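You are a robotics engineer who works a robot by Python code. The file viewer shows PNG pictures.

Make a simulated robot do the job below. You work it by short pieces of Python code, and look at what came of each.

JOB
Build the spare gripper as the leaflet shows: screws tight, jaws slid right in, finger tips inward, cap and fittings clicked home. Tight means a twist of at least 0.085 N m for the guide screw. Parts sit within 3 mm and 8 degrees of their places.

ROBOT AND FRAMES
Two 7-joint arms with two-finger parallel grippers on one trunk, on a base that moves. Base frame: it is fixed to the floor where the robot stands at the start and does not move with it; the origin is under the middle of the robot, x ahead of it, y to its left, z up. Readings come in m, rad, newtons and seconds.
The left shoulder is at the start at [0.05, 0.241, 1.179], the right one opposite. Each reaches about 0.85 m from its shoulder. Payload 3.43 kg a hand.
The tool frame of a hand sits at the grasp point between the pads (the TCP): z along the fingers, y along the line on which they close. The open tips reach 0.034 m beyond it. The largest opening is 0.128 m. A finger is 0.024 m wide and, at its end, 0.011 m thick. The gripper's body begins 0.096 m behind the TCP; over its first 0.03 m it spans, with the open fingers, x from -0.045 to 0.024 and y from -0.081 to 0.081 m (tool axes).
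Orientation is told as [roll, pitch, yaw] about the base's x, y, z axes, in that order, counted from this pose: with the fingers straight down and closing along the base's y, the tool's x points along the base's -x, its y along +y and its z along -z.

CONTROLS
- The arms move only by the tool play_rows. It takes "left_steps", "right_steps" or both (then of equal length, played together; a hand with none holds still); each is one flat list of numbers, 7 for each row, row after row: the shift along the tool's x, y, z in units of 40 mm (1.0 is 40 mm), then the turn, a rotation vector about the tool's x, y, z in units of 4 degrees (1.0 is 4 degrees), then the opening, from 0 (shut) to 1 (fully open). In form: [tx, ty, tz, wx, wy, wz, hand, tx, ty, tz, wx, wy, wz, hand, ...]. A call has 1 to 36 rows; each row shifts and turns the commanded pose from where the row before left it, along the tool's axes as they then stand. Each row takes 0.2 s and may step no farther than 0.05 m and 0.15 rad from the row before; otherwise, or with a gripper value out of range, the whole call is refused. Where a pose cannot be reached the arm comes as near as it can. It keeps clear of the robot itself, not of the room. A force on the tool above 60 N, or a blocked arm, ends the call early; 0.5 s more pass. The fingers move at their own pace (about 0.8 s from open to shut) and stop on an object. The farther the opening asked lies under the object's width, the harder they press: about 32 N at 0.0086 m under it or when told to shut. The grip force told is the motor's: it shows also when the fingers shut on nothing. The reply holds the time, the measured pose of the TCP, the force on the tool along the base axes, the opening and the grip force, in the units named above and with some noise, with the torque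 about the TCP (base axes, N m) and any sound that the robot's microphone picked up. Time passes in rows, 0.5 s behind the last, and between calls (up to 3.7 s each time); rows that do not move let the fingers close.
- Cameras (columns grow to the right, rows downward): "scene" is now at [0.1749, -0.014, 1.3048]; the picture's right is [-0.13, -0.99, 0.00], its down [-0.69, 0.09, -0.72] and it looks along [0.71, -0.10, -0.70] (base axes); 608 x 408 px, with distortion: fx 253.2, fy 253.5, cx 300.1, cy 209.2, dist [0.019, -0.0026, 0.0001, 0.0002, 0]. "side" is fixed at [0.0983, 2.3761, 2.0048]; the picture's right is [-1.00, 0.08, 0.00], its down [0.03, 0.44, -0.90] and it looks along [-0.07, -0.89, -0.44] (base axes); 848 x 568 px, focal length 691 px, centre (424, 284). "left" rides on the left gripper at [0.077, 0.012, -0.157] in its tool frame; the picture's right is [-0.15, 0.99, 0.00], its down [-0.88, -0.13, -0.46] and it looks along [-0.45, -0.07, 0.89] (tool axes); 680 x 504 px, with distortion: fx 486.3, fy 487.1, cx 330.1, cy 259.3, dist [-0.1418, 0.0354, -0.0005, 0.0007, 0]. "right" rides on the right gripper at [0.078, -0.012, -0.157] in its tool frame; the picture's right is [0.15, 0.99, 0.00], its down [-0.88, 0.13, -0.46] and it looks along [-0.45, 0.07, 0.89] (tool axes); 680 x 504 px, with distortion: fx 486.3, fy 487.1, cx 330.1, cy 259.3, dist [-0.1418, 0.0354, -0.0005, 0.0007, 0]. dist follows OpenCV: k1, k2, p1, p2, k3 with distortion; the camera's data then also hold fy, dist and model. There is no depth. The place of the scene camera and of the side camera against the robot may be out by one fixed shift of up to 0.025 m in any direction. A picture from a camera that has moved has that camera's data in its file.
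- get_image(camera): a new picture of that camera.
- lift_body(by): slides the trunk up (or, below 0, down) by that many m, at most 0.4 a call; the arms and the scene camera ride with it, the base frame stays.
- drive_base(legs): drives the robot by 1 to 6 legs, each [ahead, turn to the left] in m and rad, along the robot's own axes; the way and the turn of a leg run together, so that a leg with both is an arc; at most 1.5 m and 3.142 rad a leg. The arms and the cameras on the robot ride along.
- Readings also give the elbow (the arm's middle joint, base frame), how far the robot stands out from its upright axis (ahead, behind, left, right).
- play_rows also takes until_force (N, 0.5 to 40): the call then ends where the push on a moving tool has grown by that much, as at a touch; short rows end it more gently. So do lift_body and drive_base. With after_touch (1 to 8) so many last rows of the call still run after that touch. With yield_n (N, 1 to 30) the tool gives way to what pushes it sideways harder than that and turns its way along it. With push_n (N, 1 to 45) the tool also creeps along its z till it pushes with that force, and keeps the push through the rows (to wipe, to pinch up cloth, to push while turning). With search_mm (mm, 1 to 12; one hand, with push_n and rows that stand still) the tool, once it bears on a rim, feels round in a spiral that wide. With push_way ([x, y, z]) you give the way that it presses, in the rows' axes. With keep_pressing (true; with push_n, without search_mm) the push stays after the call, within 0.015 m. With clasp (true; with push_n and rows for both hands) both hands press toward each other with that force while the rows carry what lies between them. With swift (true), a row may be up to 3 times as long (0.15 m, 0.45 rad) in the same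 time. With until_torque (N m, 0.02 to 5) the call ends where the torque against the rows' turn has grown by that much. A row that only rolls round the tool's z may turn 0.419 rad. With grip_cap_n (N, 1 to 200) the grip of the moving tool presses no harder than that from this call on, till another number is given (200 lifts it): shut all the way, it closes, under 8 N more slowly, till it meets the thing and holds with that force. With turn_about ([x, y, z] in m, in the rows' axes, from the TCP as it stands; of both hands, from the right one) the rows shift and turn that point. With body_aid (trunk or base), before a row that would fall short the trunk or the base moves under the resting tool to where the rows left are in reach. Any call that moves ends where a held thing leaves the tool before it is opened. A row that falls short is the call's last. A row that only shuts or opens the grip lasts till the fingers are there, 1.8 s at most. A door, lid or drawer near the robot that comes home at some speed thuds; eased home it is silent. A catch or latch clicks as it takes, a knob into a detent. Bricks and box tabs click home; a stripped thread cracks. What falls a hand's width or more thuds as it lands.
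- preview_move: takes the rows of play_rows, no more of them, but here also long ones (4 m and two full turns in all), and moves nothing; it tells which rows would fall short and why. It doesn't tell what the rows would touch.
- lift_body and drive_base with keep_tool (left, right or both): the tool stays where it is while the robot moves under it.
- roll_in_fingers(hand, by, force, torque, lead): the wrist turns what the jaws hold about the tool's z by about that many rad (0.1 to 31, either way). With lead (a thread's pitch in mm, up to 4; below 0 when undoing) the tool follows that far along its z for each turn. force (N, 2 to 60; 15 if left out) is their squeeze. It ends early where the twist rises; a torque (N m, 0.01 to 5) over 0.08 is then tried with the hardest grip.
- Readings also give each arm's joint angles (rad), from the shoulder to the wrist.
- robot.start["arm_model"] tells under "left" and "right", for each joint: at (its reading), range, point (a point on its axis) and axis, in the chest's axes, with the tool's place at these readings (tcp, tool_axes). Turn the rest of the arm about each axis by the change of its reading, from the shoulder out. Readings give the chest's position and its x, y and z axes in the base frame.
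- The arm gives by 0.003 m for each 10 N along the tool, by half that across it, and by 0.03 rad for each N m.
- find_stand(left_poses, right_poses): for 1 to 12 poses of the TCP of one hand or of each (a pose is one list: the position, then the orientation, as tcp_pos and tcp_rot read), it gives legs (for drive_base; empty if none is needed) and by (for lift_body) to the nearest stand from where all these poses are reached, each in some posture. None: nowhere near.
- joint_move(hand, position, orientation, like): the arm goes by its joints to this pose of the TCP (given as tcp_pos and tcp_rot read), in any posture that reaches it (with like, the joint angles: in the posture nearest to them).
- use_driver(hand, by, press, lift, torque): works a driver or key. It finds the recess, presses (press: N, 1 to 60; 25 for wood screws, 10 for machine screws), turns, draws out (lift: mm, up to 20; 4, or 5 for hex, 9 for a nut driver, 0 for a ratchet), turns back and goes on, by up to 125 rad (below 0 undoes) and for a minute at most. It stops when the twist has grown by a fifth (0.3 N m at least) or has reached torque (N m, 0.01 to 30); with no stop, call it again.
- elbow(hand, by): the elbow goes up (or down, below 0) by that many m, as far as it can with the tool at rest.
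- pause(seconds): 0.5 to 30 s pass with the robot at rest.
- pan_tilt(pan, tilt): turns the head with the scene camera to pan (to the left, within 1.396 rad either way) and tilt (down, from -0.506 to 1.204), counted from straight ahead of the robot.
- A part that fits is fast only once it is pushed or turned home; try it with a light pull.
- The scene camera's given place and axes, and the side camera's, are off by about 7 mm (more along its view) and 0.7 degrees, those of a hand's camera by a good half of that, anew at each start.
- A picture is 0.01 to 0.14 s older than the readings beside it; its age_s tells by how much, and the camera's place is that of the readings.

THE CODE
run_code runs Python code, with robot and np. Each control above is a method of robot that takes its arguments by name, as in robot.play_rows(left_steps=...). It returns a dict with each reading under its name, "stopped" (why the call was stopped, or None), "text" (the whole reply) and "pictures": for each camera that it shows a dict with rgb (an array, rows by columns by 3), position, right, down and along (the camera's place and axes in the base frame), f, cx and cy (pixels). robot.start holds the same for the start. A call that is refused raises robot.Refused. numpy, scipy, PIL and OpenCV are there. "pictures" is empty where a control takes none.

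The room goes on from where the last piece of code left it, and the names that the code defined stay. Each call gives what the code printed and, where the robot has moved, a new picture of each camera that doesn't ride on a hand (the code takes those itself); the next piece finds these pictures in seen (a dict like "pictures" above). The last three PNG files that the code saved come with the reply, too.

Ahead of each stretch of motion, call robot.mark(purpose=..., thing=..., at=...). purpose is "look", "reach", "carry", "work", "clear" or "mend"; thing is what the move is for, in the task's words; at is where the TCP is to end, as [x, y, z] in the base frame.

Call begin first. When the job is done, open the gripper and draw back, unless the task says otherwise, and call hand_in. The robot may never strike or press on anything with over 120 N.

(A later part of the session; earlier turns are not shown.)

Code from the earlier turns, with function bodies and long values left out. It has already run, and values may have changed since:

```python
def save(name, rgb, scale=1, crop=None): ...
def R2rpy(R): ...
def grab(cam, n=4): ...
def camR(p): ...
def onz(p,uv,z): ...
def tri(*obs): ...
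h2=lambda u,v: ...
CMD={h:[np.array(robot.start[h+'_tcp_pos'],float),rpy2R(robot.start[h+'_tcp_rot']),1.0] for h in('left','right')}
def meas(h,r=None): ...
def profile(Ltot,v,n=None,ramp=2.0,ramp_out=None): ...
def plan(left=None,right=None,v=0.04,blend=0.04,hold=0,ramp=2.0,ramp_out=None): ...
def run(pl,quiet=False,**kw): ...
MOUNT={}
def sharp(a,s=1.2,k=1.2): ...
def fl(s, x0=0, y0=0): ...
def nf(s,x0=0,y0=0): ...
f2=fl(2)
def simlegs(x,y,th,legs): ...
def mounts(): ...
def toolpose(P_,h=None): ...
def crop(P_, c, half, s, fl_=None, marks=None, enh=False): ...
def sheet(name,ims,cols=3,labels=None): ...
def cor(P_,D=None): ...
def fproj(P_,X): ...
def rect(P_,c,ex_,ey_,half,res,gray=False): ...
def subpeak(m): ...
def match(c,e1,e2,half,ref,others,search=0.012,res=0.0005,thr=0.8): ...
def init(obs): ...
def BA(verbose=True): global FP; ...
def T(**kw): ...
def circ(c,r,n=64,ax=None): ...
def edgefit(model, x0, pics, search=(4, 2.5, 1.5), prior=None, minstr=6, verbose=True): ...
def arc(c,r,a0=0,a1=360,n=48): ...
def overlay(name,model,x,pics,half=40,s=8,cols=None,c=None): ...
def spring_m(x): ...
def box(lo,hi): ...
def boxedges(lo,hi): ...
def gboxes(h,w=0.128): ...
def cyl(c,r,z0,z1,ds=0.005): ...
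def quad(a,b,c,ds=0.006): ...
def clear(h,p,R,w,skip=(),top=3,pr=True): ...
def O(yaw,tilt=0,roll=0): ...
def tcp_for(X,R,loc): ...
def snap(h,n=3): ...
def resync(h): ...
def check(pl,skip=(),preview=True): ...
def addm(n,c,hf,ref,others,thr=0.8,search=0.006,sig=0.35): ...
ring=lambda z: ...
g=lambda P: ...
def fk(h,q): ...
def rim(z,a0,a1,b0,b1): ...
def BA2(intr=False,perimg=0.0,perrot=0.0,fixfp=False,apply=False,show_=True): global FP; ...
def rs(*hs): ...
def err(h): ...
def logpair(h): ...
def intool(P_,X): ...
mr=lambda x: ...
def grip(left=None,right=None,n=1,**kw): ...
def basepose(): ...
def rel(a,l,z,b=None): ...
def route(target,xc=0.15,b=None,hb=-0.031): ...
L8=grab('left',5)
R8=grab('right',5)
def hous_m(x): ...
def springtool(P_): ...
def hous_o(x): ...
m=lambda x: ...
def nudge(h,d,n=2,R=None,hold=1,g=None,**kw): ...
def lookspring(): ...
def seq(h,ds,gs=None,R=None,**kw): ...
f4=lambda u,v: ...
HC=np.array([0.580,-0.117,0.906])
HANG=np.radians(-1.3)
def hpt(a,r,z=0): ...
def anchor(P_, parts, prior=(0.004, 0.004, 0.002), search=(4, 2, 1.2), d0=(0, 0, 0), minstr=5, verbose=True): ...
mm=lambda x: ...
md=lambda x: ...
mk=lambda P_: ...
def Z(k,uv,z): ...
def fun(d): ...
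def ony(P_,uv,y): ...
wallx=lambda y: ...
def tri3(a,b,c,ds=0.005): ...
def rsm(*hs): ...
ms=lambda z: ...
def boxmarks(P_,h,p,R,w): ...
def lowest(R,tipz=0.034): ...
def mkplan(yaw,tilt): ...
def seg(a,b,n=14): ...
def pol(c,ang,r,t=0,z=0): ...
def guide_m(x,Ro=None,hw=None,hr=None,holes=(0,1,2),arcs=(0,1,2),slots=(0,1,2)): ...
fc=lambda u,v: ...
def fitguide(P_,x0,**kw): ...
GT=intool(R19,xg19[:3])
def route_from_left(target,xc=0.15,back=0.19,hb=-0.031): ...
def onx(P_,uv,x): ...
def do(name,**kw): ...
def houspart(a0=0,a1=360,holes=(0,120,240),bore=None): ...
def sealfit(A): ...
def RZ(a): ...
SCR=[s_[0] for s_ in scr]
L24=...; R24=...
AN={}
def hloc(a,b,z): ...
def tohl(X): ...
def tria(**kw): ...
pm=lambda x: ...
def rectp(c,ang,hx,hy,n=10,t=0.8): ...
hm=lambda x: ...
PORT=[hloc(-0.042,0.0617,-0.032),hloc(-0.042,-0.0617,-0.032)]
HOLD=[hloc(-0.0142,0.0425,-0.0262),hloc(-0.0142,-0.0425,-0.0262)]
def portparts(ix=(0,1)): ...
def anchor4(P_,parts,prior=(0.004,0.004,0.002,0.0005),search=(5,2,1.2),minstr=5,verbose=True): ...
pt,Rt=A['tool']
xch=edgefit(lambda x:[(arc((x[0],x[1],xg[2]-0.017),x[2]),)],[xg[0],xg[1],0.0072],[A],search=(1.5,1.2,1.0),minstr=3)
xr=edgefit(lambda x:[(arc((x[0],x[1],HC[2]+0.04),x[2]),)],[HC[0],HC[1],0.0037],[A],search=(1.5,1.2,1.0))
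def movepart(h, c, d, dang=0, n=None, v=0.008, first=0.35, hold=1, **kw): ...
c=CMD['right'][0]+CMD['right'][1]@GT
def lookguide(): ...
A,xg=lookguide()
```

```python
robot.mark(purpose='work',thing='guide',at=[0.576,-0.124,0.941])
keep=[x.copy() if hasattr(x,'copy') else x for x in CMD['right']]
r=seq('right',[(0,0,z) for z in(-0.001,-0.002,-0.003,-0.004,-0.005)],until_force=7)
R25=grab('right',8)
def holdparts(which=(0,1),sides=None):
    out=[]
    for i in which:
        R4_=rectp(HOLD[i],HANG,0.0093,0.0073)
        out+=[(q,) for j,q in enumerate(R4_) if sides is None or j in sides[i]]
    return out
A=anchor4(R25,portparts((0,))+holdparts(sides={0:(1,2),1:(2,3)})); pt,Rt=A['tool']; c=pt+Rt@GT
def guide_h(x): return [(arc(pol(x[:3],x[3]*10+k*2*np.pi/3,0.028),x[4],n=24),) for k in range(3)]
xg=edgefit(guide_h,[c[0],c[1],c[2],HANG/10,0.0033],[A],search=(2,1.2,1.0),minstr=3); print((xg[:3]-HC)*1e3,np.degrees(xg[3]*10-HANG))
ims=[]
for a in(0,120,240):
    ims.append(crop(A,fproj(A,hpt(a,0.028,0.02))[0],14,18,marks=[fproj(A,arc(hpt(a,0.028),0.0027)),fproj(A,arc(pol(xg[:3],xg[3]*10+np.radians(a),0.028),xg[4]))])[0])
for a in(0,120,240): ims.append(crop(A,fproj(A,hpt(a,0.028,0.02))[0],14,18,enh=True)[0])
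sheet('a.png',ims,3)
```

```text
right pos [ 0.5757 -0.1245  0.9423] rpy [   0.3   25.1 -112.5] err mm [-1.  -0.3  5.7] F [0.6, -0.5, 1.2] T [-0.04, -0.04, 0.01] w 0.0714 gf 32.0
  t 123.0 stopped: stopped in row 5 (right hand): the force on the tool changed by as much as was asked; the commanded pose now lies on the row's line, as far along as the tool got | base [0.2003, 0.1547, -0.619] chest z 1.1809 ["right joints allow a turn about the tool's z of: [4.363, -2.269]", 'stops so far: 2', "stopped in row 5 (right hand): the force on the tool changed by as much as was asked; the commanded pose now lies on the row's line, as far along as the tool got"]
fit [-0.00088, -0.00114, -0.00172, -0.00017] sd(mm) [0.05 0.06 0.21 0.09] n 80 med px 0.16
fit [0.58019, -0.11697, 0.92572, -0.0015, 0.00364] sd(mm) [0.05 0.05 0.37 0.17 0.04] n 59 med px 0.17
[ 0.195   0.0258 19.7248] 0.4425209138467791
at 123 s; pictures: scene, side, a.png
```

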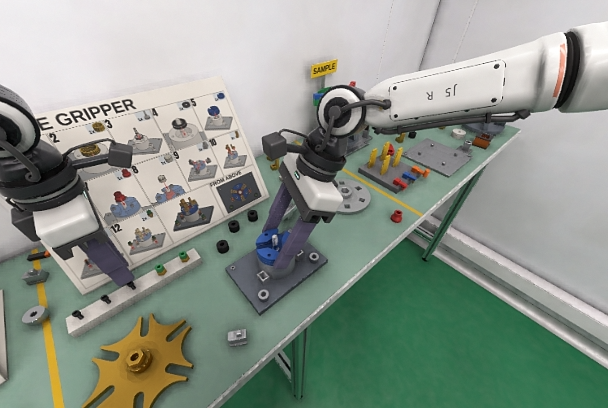

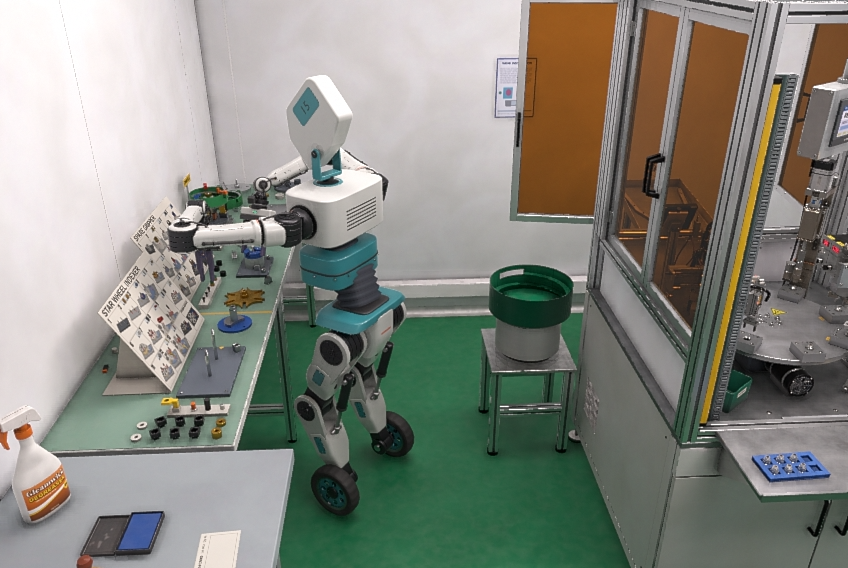

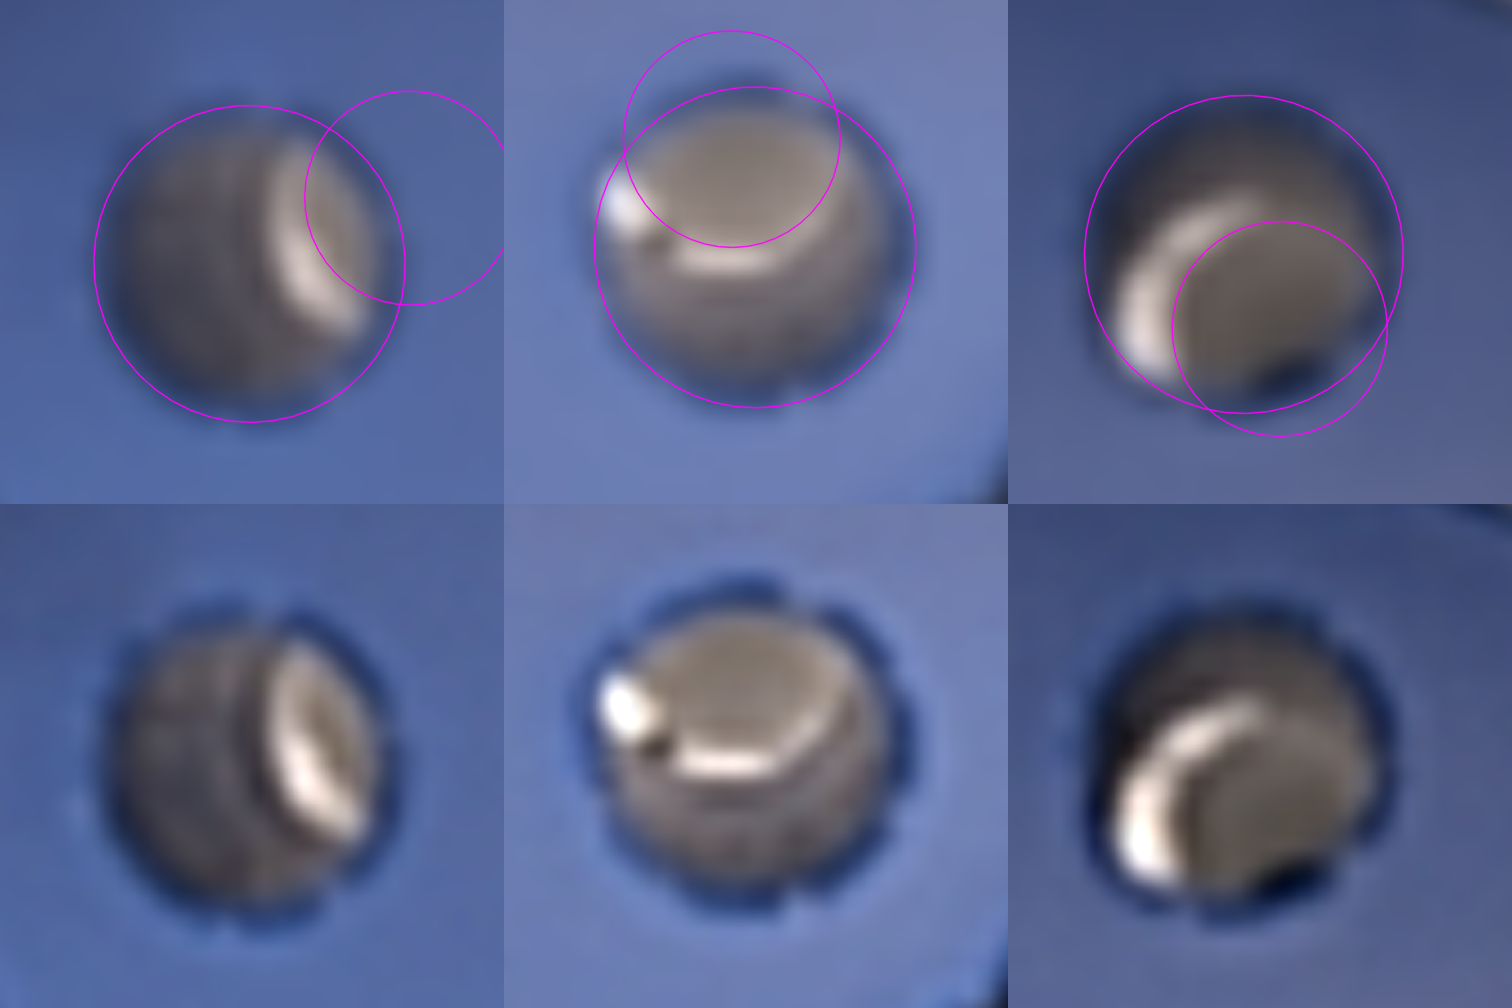

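```python
CMD['right']=[keep[0].copy(),keep[1].copy(),0.0]
c=CMD['right'][0]+CMD['right'][1]@GT
Rz_=RZ(np.radians(-0.55)); p1=c+Rz_@(CMD['right'][0]-c); R1_=Rz_@CMD['right'][1]
r=run({'right':[(p1,R1_,0.0),(p1,R1_,0.0),(p1,R1_,0.68),(p1,R1_,0.68)]})
robot.mark(purpose='clear',thing='guide',at=[0.515,-0.28,0.98])
R26=grab('right',6)
pl=plan(right=[(p1+[-0.003,-0.008,0.05],None,0.68),((0.515,-0.28,0.98),O(-113,66),0.3)],blend=0.035,v=0.035)
if check(pl):
    run(pl); R27=grab('right',8); save('b.png',R27['rgb'],2)
A=anchor4(R26,portparts((0,))+holdparts(sides={0:(1,2),1:(2,3)}))
xg=edgefit(guide_h,[HC[0],HC[1],HC[2]+0.0197,HANG/10,0.0035],[A],search=(2,1.2,1.0),minstr=3); print((xg[:3]-HC)*1e3,np.degrees(xg[3]*10-HANG))
sheet('a.png',[crop(A,fproj(A,hpt(a,0.028,0.02))[0],14,18,enh=True)[0] for a in(0,120,240)],3)
```

```text
right pos [ 0.5755 -0.1244  0.9422] rpy [   0.3   25.2 -113. ] err mm [-1.1 -0.3  0.6] F [0.5, 0.6, 0.0] T [-0.01, -0.04, 0.0] w 0.0874 gf 0.1
  t 124.0 stopped: None | base [0.2003, 0.1547, -0.619] chest z 1.1809 ["right joints allow a turn about the tool's z of: [4.363, -2.269]", 'stops so far: 2']
right 10 rows; min clearance [(11.0, 'housing', 7, 0), (32.7, 'housing', 7, 1), (39.1, 'rod', 7, 2)]
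every row is in reach
right pos [ 0.5155 -0.2802  0.9811] rpy [  -0.5   65.8 -113.4] err mm [ 0.5 -0.2  1.1] F [-0.1, 1.4, -0.4] T [0.05, 0.02, 0.0] w 0.0431 gf 0.0
  t 126.7 stopped: None | base [0.2003, 0.1547, -0.619] chest z 1.1826 ["right joints allow a turn about the tool's z of: [5.061, -1.396]", 'stops so far: 2']
fit [-0.00101, -0.00119, -0.00173, -0.00018] sd(mm) [0.05 0.06 0.21 0.09] n 80 med px 0.16
fit [0.58019, -0.11679, 0.92534, -0.00226, 0.00366] sd(mm) [0.05 0.05 0.31 0.15 0.03] n 63 med px 0.17
[ 0.1934  0.2098 19.3449] 0.007347033763690757
at 127 s; pictures: scene, side, b.png, a.png
```

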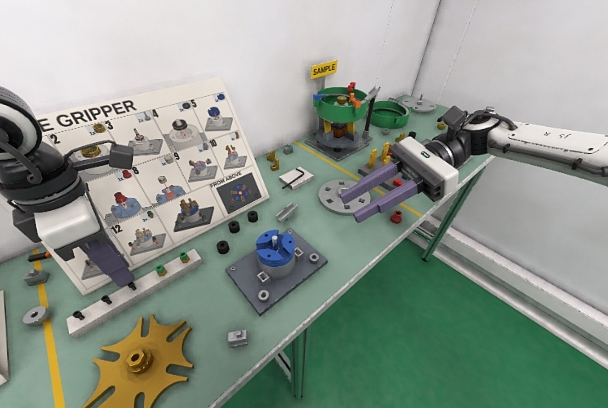

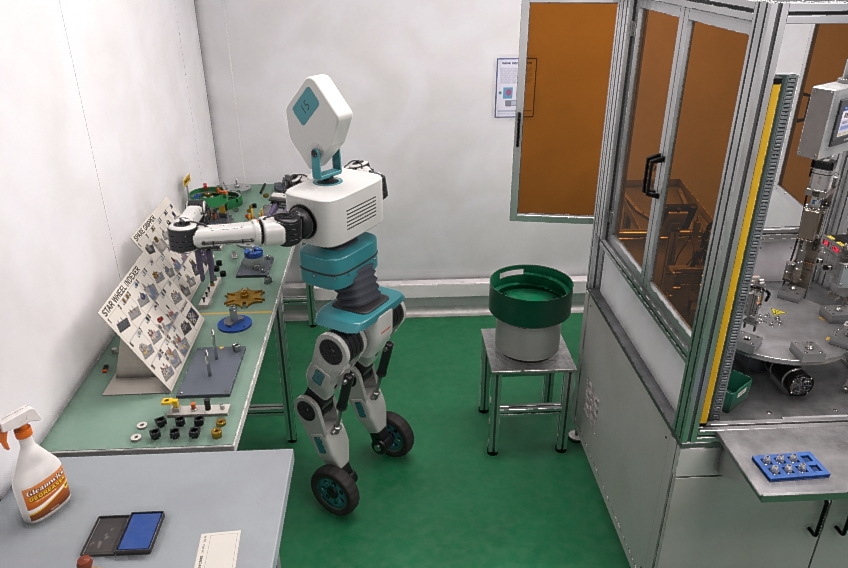

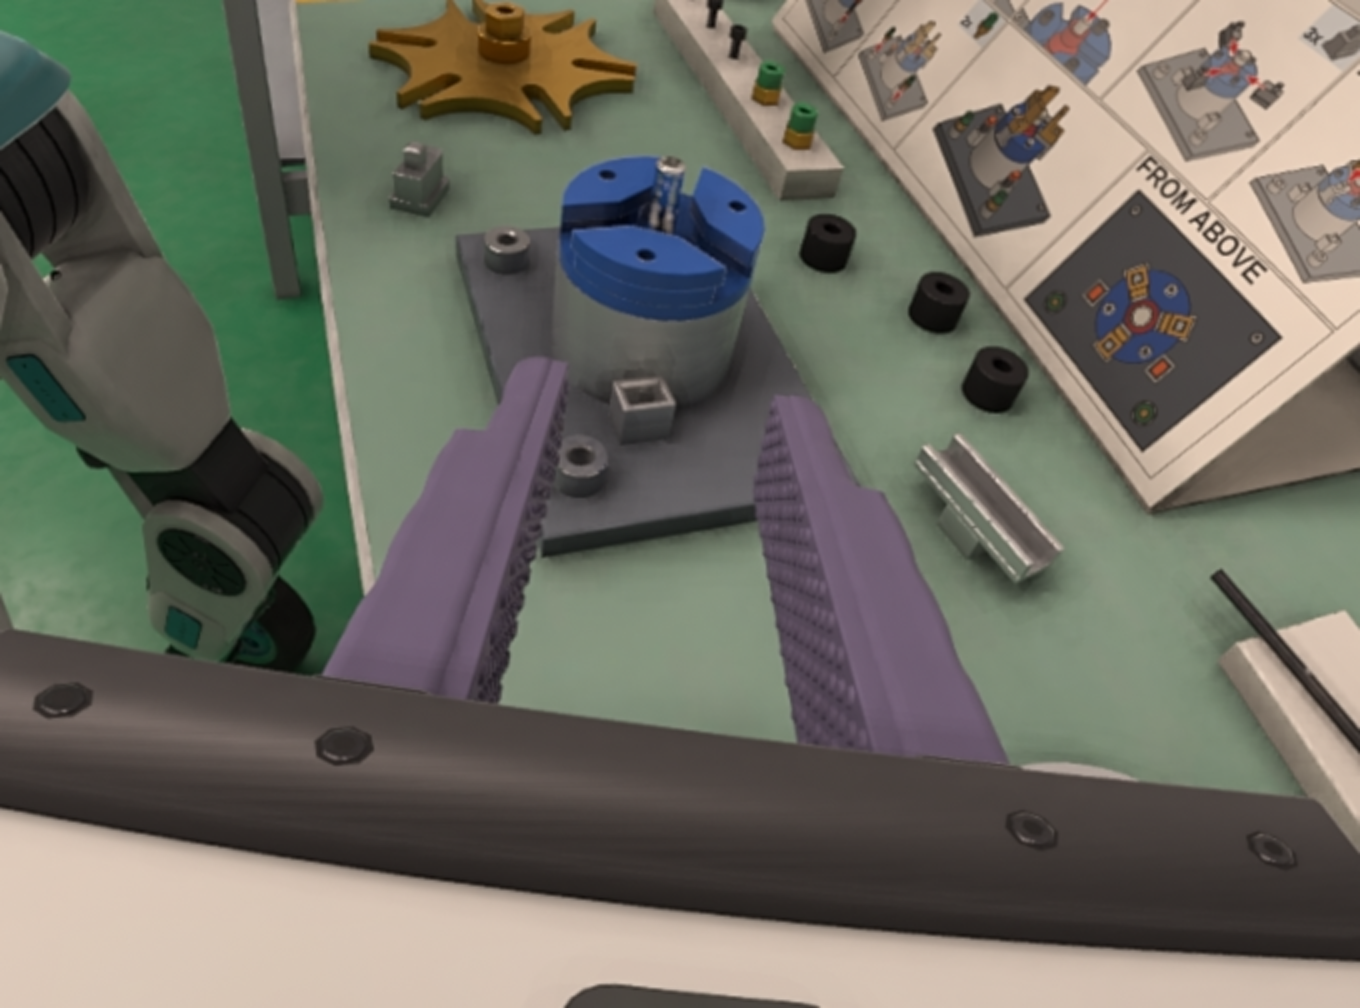

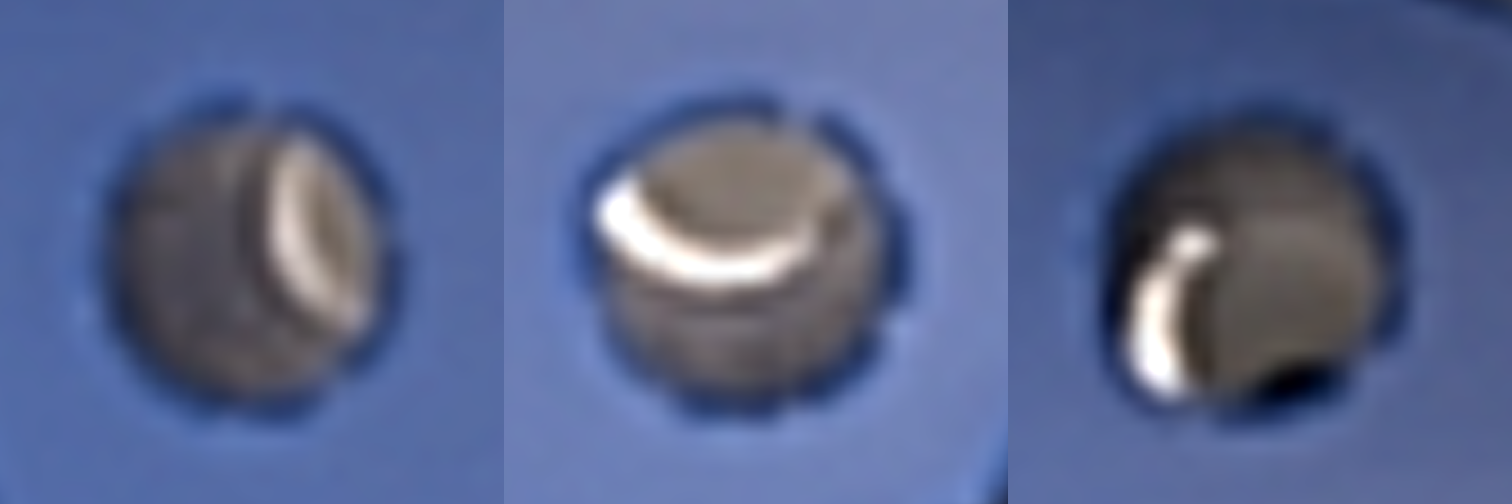

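```python
GH=0.0197
def guideparts(holes=(0,120,240),arcs=(0,120,240)):
    out=[(arc(hpt(a,0.028,GH),0.0034,n=16),) for a in holes]
    out+=[(arc(HC+[0,0,GH],0.0358,np.degrees(HANG)+a-40,np.degrees(HANG)+a+40,20),) for a in arcs]
    return out
AR=anchor4(R27,guideparts(arcs=(0,120))+[(arc(PORT[0],0.0094,-60,200,n=24),),(arc(PORT[1],0.0094,-40,150,n=24),)]+holdparts((1,)),prior=(0.004,0.004,0.003,0.0003),search=(4,2,1.2))
AN['R27']=AR; AN['L24']=cor(L24); AN['L8']=cor(L8); AN['R8']=cor(R8)
f45=lambda u,v:(330-(u-675)/4.5,200-(v-585)/4.5)
print(tria(R27=h2(738,30),L24=f45(680,565),L1=f2(647,388)))
print(tria(L24=f45(680,565),L1=f2(647,388),L8=f2(1182,750)))
print(tria(R27=h2(738,30),L1=f2(647,388)))
ims=[crop(AR,h2(738,40),16,14,fl_=False,enh=True,marks=[fproj(AR,arc(SCR[0]+[0,0,0],0.00425))])[0],crop(AN['L24'],f45(680,585),16,14,enh=True,marks=[fproj(AN['L24'],arc(SCR[0],0.00425))])[0],crop(AN['L24'],f45(630,265),16,14,enh=True)[0]]
sheet('a.png',ims,3)
overlay('b.png',lambda x:guideparts()+portparts()+holdparts((1,))+[(arc(HC+[0,0,0.04],0.005),),(arc(HC,0.036),)],None,[AR],half=110,s=5)
```

```text
fit [-0.00115, -5e-05, -0.00068, -0.0004] sd(mm) [0.11 0.22 0.18 0.14] n 154 med px 0.19
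(array([0.7086, 0.1098, 0.8855]), array([ 0.1234,  0.2296, -0.0205]), [[0.4, -0.7], [-0.6, -2.3], [0.7, -0.7]])
(array([0.7079, 0.11  , 0.888 ]), array([ 0.1227,  0.2298, -0.018 ]), [[1.1, -0.3], [1.0, -0.1], [-1.0, -1.5]])
(array([0.7086, 0.109 , 0.8854]), array([ 0.1234,  0.2288, -0.0206]), [[0.6, -0.3], [0.0, -0.7]])
at 127 s; pictures: a.png, b.png
```

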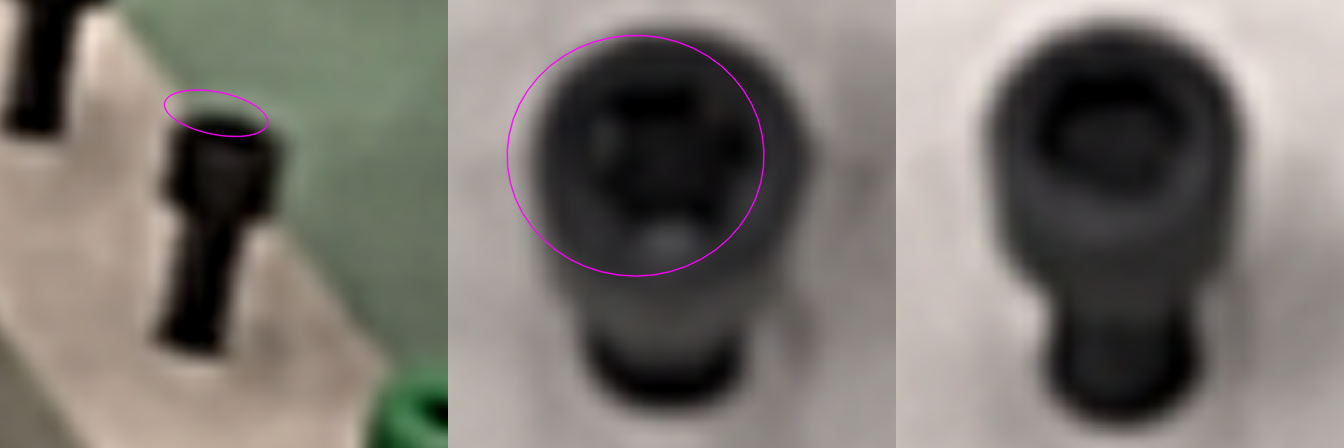

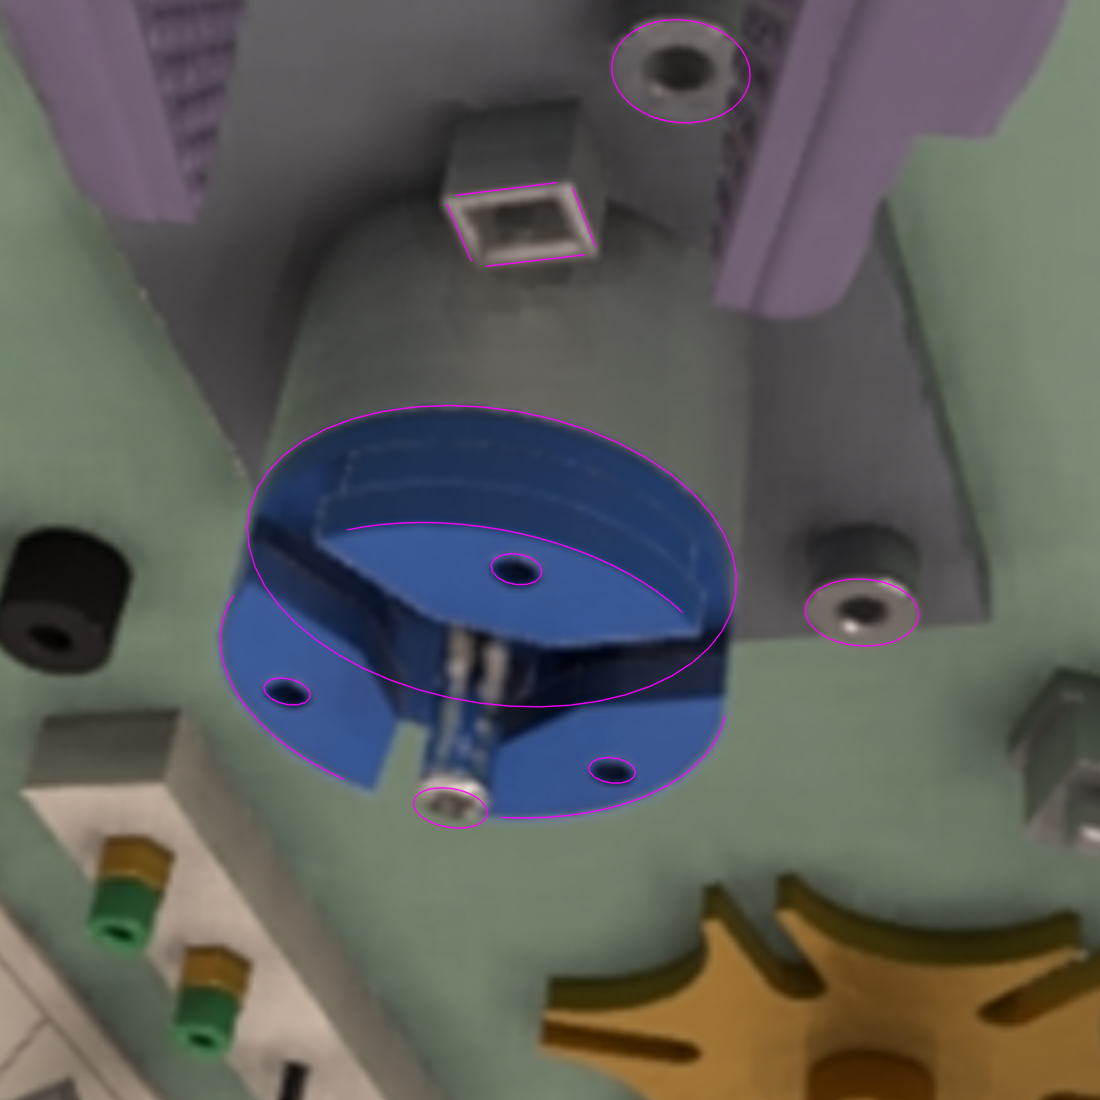

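```python
def fithead(P_,c,z,r=None,verbose=True):
    # far half of the head's top rim against the bright rack
    v=np.array(c)[:2]-P_['position'][:2]; a=np.degrees(np.arctan2(v[1],v[0]))
    m=lambda x:[(arc((x[0],x[1],z),x[2],a-95,a+95,40),)]
    return edgefit(m,[c[0],c[1],0.0045],[P_],search=(3,1.5,1.2),prior=[1,1,1 if r is None else 1e-5],verbose=verbose),m
L28=grab('left',6); P_=cor(L28); pt,Rt=toolpose(L28); print(pt,meas('left')[0],CMD['left'][0],np.degrees(R2rpy(Rt)))
ZH=0.8862
x,m=fithead(P_,onz(P_,f45(680,565),ZH),ZH); x2,_=fithead(P_,onz(P_,f45(630,238),ZH),ZH); print('spacing',np.linalg.norm(x[:2]-x2[:2]))
# tool axis must hit the head: aim the point 31 mm along the fingers
tipz=0.033; want=np.array([x[0],x[1],ZH-0.0058]); d=want-(pt+Rt@np.array([0,0,tipz])); print(d*1e3)
robot.mark(purpose='reach',thing='guide screw',at=list(map(float,pt+d)))
r=movepart('left',CMD['left'][0],d,v=0.008,g=None) if 0 else movepart('left',CMD['left'][0],d,v=0.008)
L29=grab('left',6); P_=cor(L29); pt,Rt=toolpose(L29)
x,m=fithead(P_,[x[0],x[1],ZH],ZH); print('head in tool',intool(L29,[x[0],x[1],ZH])*1e3)
ax=np.array([pt+Rt@np.array([0,0,z]) for z in(0.0272,0.033,0.045)])
R29=grab('right',4)
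sheet('a.png',[crop(P_,(330,215),45,9,enh=True,marks=[fproj(P_,m(x)[0][0])]+[fproj(P_,a) for a in ax])[0],crop(R29,h2(738,40),(30,30),13,fl_=False,enh=True)[0]],2)
```

```text
[0.7079 0.1091 0.9454] [0.7101 0.1098 0.9468] [0.7072 0.1105 0.9469] [-0.1172 -0.1621 88.4701]
fit [0.70847, 0.11088, 0.00459] sd(mm) [0.05 0.09 0.06] n 43 med px 0.08
fit [0.70938, 0.1503, 0.00455] sd(mm) [0.05 0.1  0.07] n 43 med px 0.06
spacing 0.03943439232635804
[  0.5206   1.6402 -32.0355]
left pos [0.7109 0.1115 0.9161] rpy [-0.1 -0.1 88.5] err mm [ 3.2 -0.7  1.3] F [0.2, -0.1, 0.7] T [0.01, 0.02, -0.01] w 0.022 gf 0.1
  t 128.2 stopped: None | base [0.2003, 0.1547, -0.619] chest z 1.1826 ["left joints allow a turn about the tool's z of: [2.967, -2.967]", 'stops so far: 2']
fit [0.70836, 0.11124, 0.00464] sd(mm) [0.04 0.08 0.05] n 43 med px 0.05
head in tool [-0.2354  0.3736 27.502 ]
at 128 s; pictures: scene, side, a.png
```

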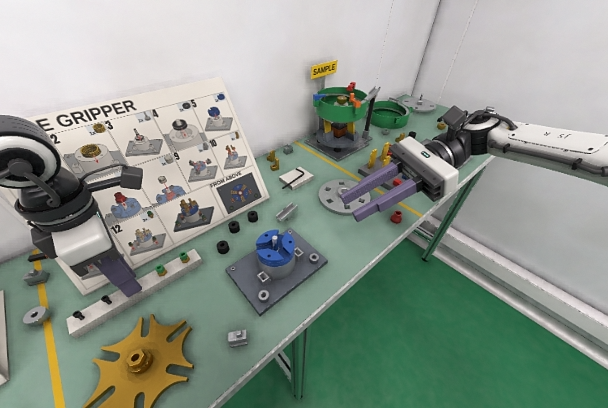

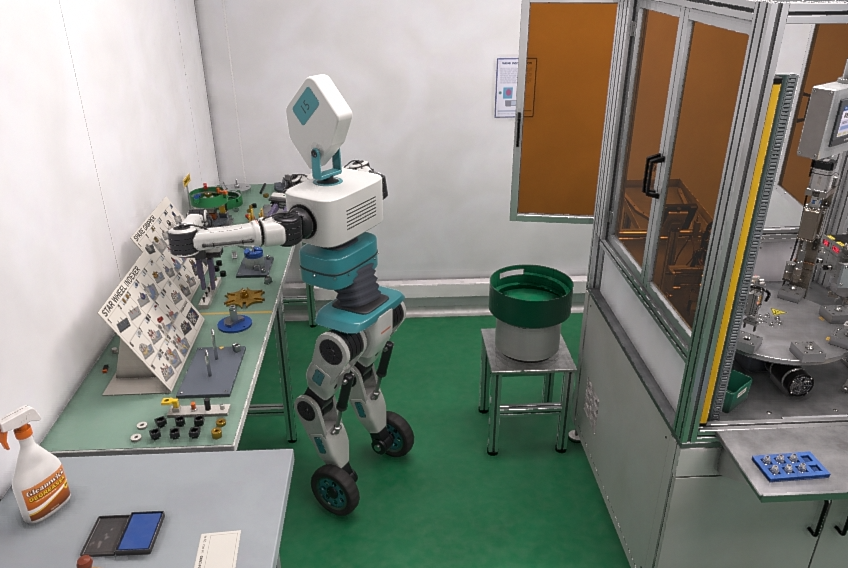

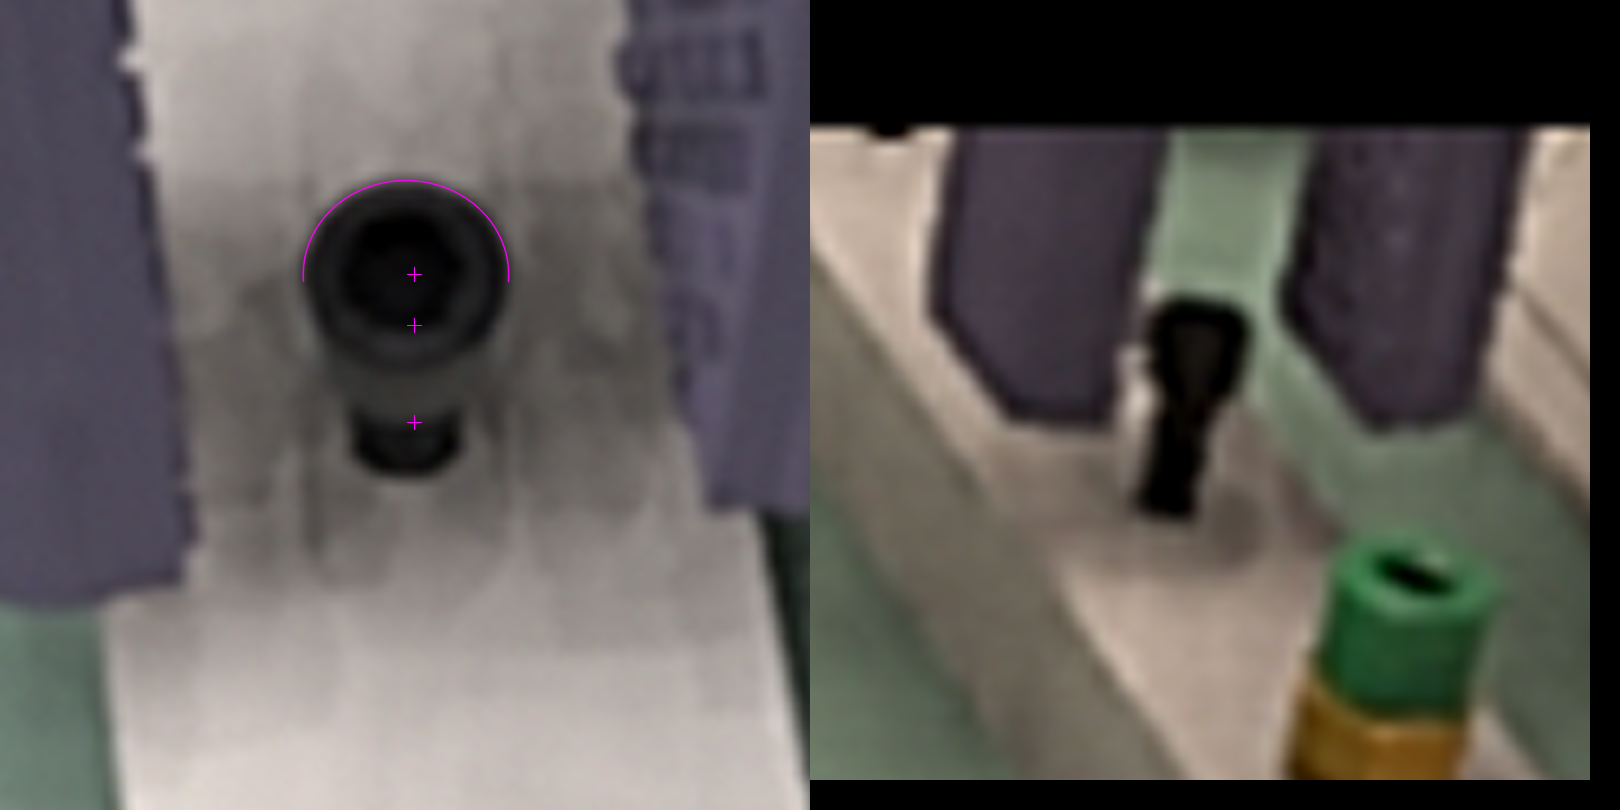

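```python
r=grip(left=0.0,n=2,grip_cap_n=20)
L30=grab('left',4)
if 0.006<r['left_gripper_width']<0.011:
    robot.mark(purpose='carry',thing='guide screw',at=list(map(float,hpt(240,0.028,GH+0.04))))
    off=CMD['left'][0]-toolpose(L30)[0]
    p0=CMD['left'][0]; tgt=hpt(240,0.028,GH+0.063+0.008)+[-0.001,0.002,0]
    pl=plan(left=[(p0+[0,0,0.045],None),((0.66,0.01,1.02),None),(tgt+[0.003,0.006,0.028],None),(tgt,None)],blend=0.022,v=0.03,ramp=3,hold=1)
    if check({'left':[(p,R,0.07) for p,R,g in pl['left']]}):
        run(pl); L31=grab('left',6); R31=grab('right',6); S31=grab('scene',6)
        sheet('a.png',[crop(L31,(330,200),100,4,enh=True)[0],crop(R31,h2(650,170),80,5,fl_=False,enh=True)[0]],2)
```

```text
left pos [0.7109 0.1116 0.916 ] rpy [-0.1  0.  88.5] err mm [ 3.2 -0.6  1.2] F [-0.2, -0.7, 0.7] T [-0.05, -0.02, -0.01] w 0.009 gf 20.7
  t 129.4 stopped: None | base [0.2003, 0.1547, -0.619] chest z 1.1826 ["left joints allow a turn about the tool's z of: [2.967, -2.967]", 'stops so far: 2']
left 17 rows; min clearance [(16.3, 'rod', 7, 15), (16.3, 'rod', 7, 16), (20.6, 'rod', 7, 14)]
every row is in reach
left pos [ 0.5653 -0.1409  0.9964] rpy [-0.1 -0.1 88.5] err mm [ 0.8 -2.  -0.3] F [0.1, 0.0, -1.0] T [0.03, 0.01, 0.01] w 0.009 gf 20.9
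  t 132.9 stopped: None | base [0.2003, 0.1547, -0.619] chest z 1.1802 ["left joints allow a turn about the tool's z of: [3.316, -2.793]", 'stops so far: 2']
at 133 s; pictures: scene, side, a.png
```

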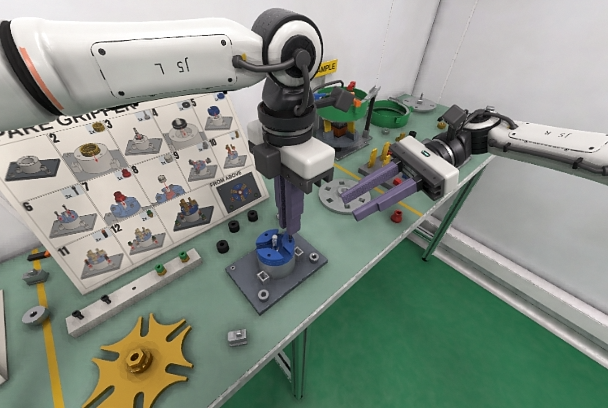

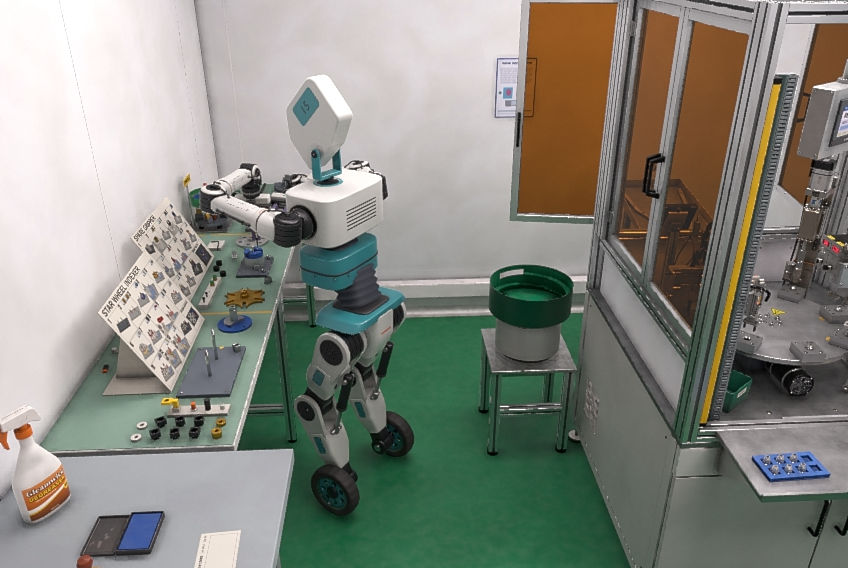

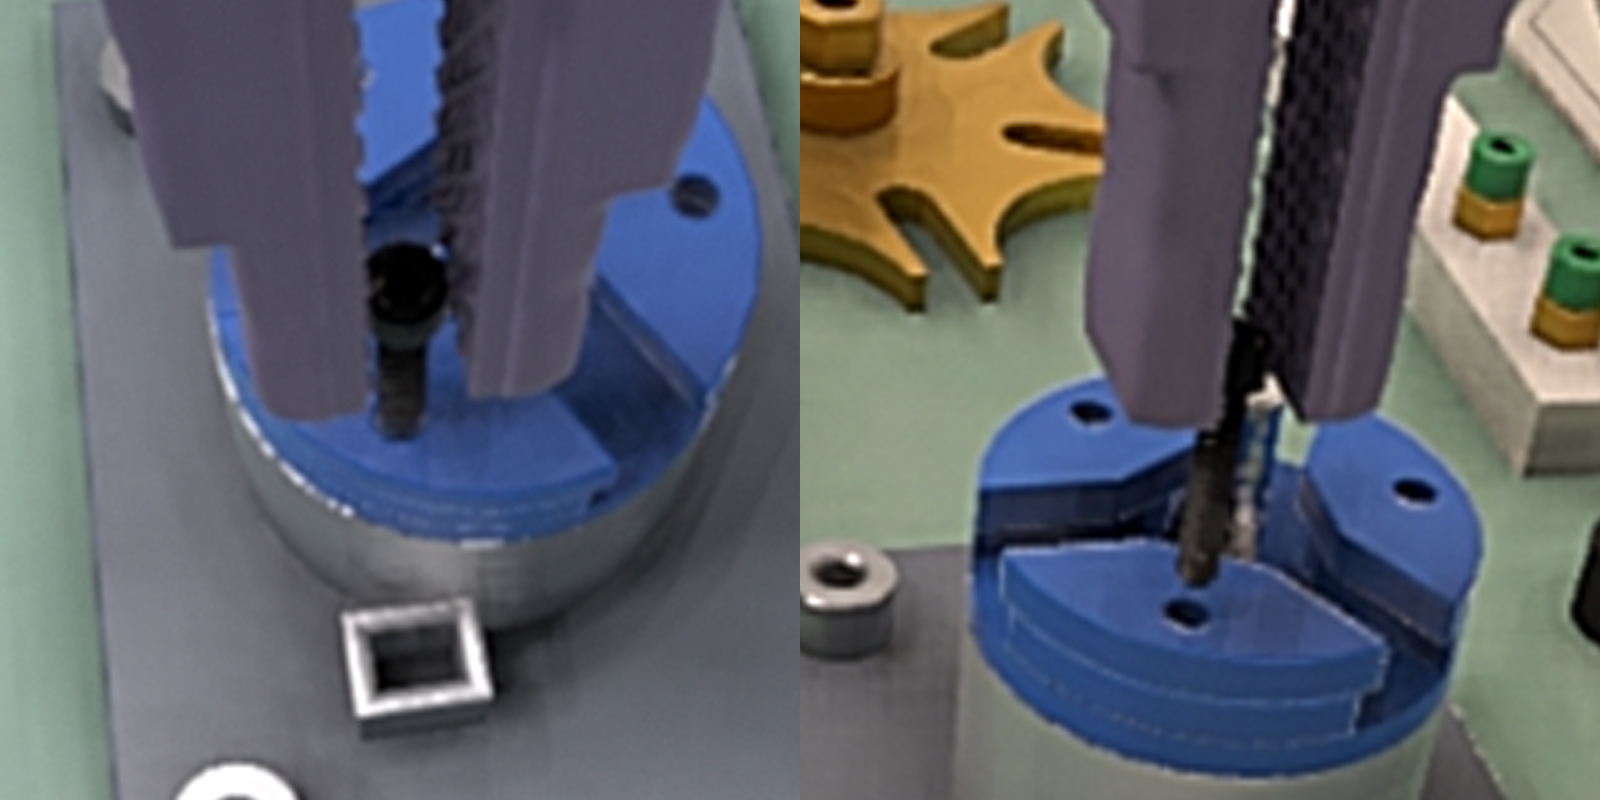

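```python
import inspect
L32=grab('left',8); R32=grab('right',8)
print(CMD)
a=crop(L32,fproj(cor(L32),hpt(240,0.028,GH+0.01))[0],(170,130),2.4)[0]
b=crop(R32,fproj(cor(R32),hpt(240,0.028,GH+0.01))[0],(170,130),2.4)[0]
sheet('a.png',[a,b],2)
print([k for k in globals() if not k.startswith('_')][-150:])
```

```text
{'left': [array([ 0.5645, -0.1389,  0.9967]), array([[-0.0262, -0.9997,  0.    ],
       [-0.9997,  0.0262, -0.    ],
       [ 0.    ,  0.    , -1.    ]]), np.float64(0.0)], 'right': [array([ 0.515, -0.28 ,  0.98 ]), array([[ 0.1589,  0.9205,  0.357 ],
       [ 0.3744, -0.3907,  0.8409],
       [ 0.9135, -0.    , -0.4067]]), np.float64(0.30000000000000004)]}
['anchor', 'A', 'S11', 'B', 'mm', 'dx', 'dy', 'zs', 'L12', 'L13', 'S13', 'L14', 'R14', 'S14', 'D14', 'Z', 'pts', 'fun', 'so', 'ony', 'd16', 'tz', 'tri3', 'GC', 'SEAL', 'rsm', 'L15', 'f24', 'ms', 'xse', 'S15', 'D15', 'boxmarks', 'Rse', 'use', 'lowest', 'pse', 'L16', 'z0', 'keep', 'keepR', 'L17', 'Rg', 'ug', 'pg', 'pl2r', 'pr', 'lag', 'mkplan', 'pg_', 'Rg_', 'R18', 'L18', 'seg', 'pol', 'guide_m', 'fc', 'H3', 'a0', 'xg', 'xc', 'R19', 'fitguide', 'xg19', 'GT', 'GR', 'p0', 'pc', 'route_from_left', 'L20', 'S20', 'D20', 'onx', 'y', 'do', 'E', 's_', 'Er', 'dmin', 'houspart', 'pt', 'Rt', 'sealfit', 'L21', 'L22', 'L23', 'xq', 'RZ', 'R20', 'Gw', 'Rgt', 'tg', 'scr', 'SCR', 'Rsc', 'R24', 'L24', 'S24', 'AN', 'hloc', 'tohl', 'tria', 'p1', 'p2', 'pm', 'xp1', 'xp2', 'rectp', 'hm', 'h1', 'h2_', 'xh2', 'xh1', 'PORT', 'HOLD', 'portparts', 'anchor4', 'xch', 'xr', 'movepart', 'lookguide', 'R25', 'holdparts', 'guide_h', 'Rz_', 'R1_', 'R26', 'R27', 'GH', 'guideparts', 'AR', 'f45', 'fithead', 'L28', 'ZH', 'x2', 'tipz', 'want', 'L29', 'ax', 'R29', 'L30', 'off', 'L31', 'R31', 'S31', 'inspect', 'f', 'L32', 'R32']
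at 133 s; pictures: a.png
```

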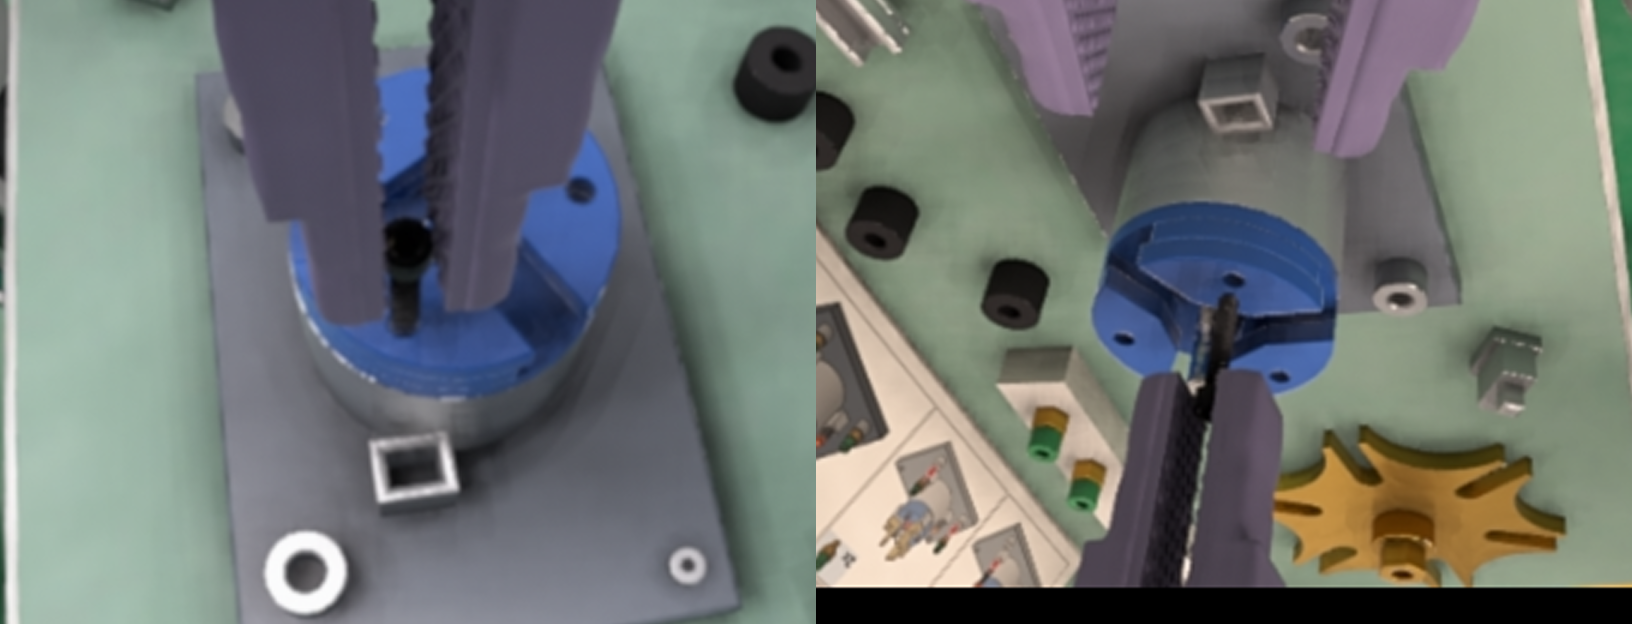

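```python
rparts=guideparts(arcs=(0,120))+[(arc(PORT[0],0.0094,-60,200,n=24),),(arc(PORT[1],0.0094,-40,150,n=24),)]+holdparts((1,))
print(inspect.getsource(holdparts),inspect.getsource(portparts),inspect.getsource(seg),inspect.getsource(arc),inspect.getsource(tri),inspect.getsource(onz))
AR=anchor4(R32,rparts,prior=(0.004,0.004,0.003,0.0003),search=(4,2,1.2))
overlay('a.png',lambda x:rparts,None,[AR],half=130,s=5)
```

```text
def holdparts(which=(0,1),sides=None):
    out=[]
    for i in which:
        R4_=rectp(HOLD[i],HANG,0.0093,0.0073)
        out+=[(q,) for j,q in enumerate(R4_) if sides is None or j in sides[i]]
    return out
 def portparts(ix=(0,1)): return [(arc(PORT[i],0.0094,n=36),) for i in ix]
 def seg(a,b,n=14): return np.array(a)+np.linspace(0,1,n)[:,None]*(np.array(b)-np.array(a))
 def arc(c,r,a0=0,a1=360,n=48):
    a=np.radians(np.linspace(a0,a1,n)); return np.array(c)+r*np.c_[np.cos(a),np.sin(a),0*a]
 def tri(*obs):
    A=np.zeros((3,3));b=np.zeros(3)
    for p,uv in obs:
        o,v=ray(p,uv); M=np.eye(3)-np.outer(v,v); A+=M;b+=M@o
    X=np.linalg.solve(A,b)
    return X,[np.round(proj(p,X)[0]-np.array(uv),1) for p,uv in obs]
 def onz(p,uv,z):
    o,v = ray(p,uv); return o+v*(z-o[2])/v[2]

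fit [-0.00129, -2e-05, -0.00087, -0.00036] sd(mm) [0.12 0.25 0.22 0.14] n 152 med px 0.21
at 133 s; pictures: a.png
```

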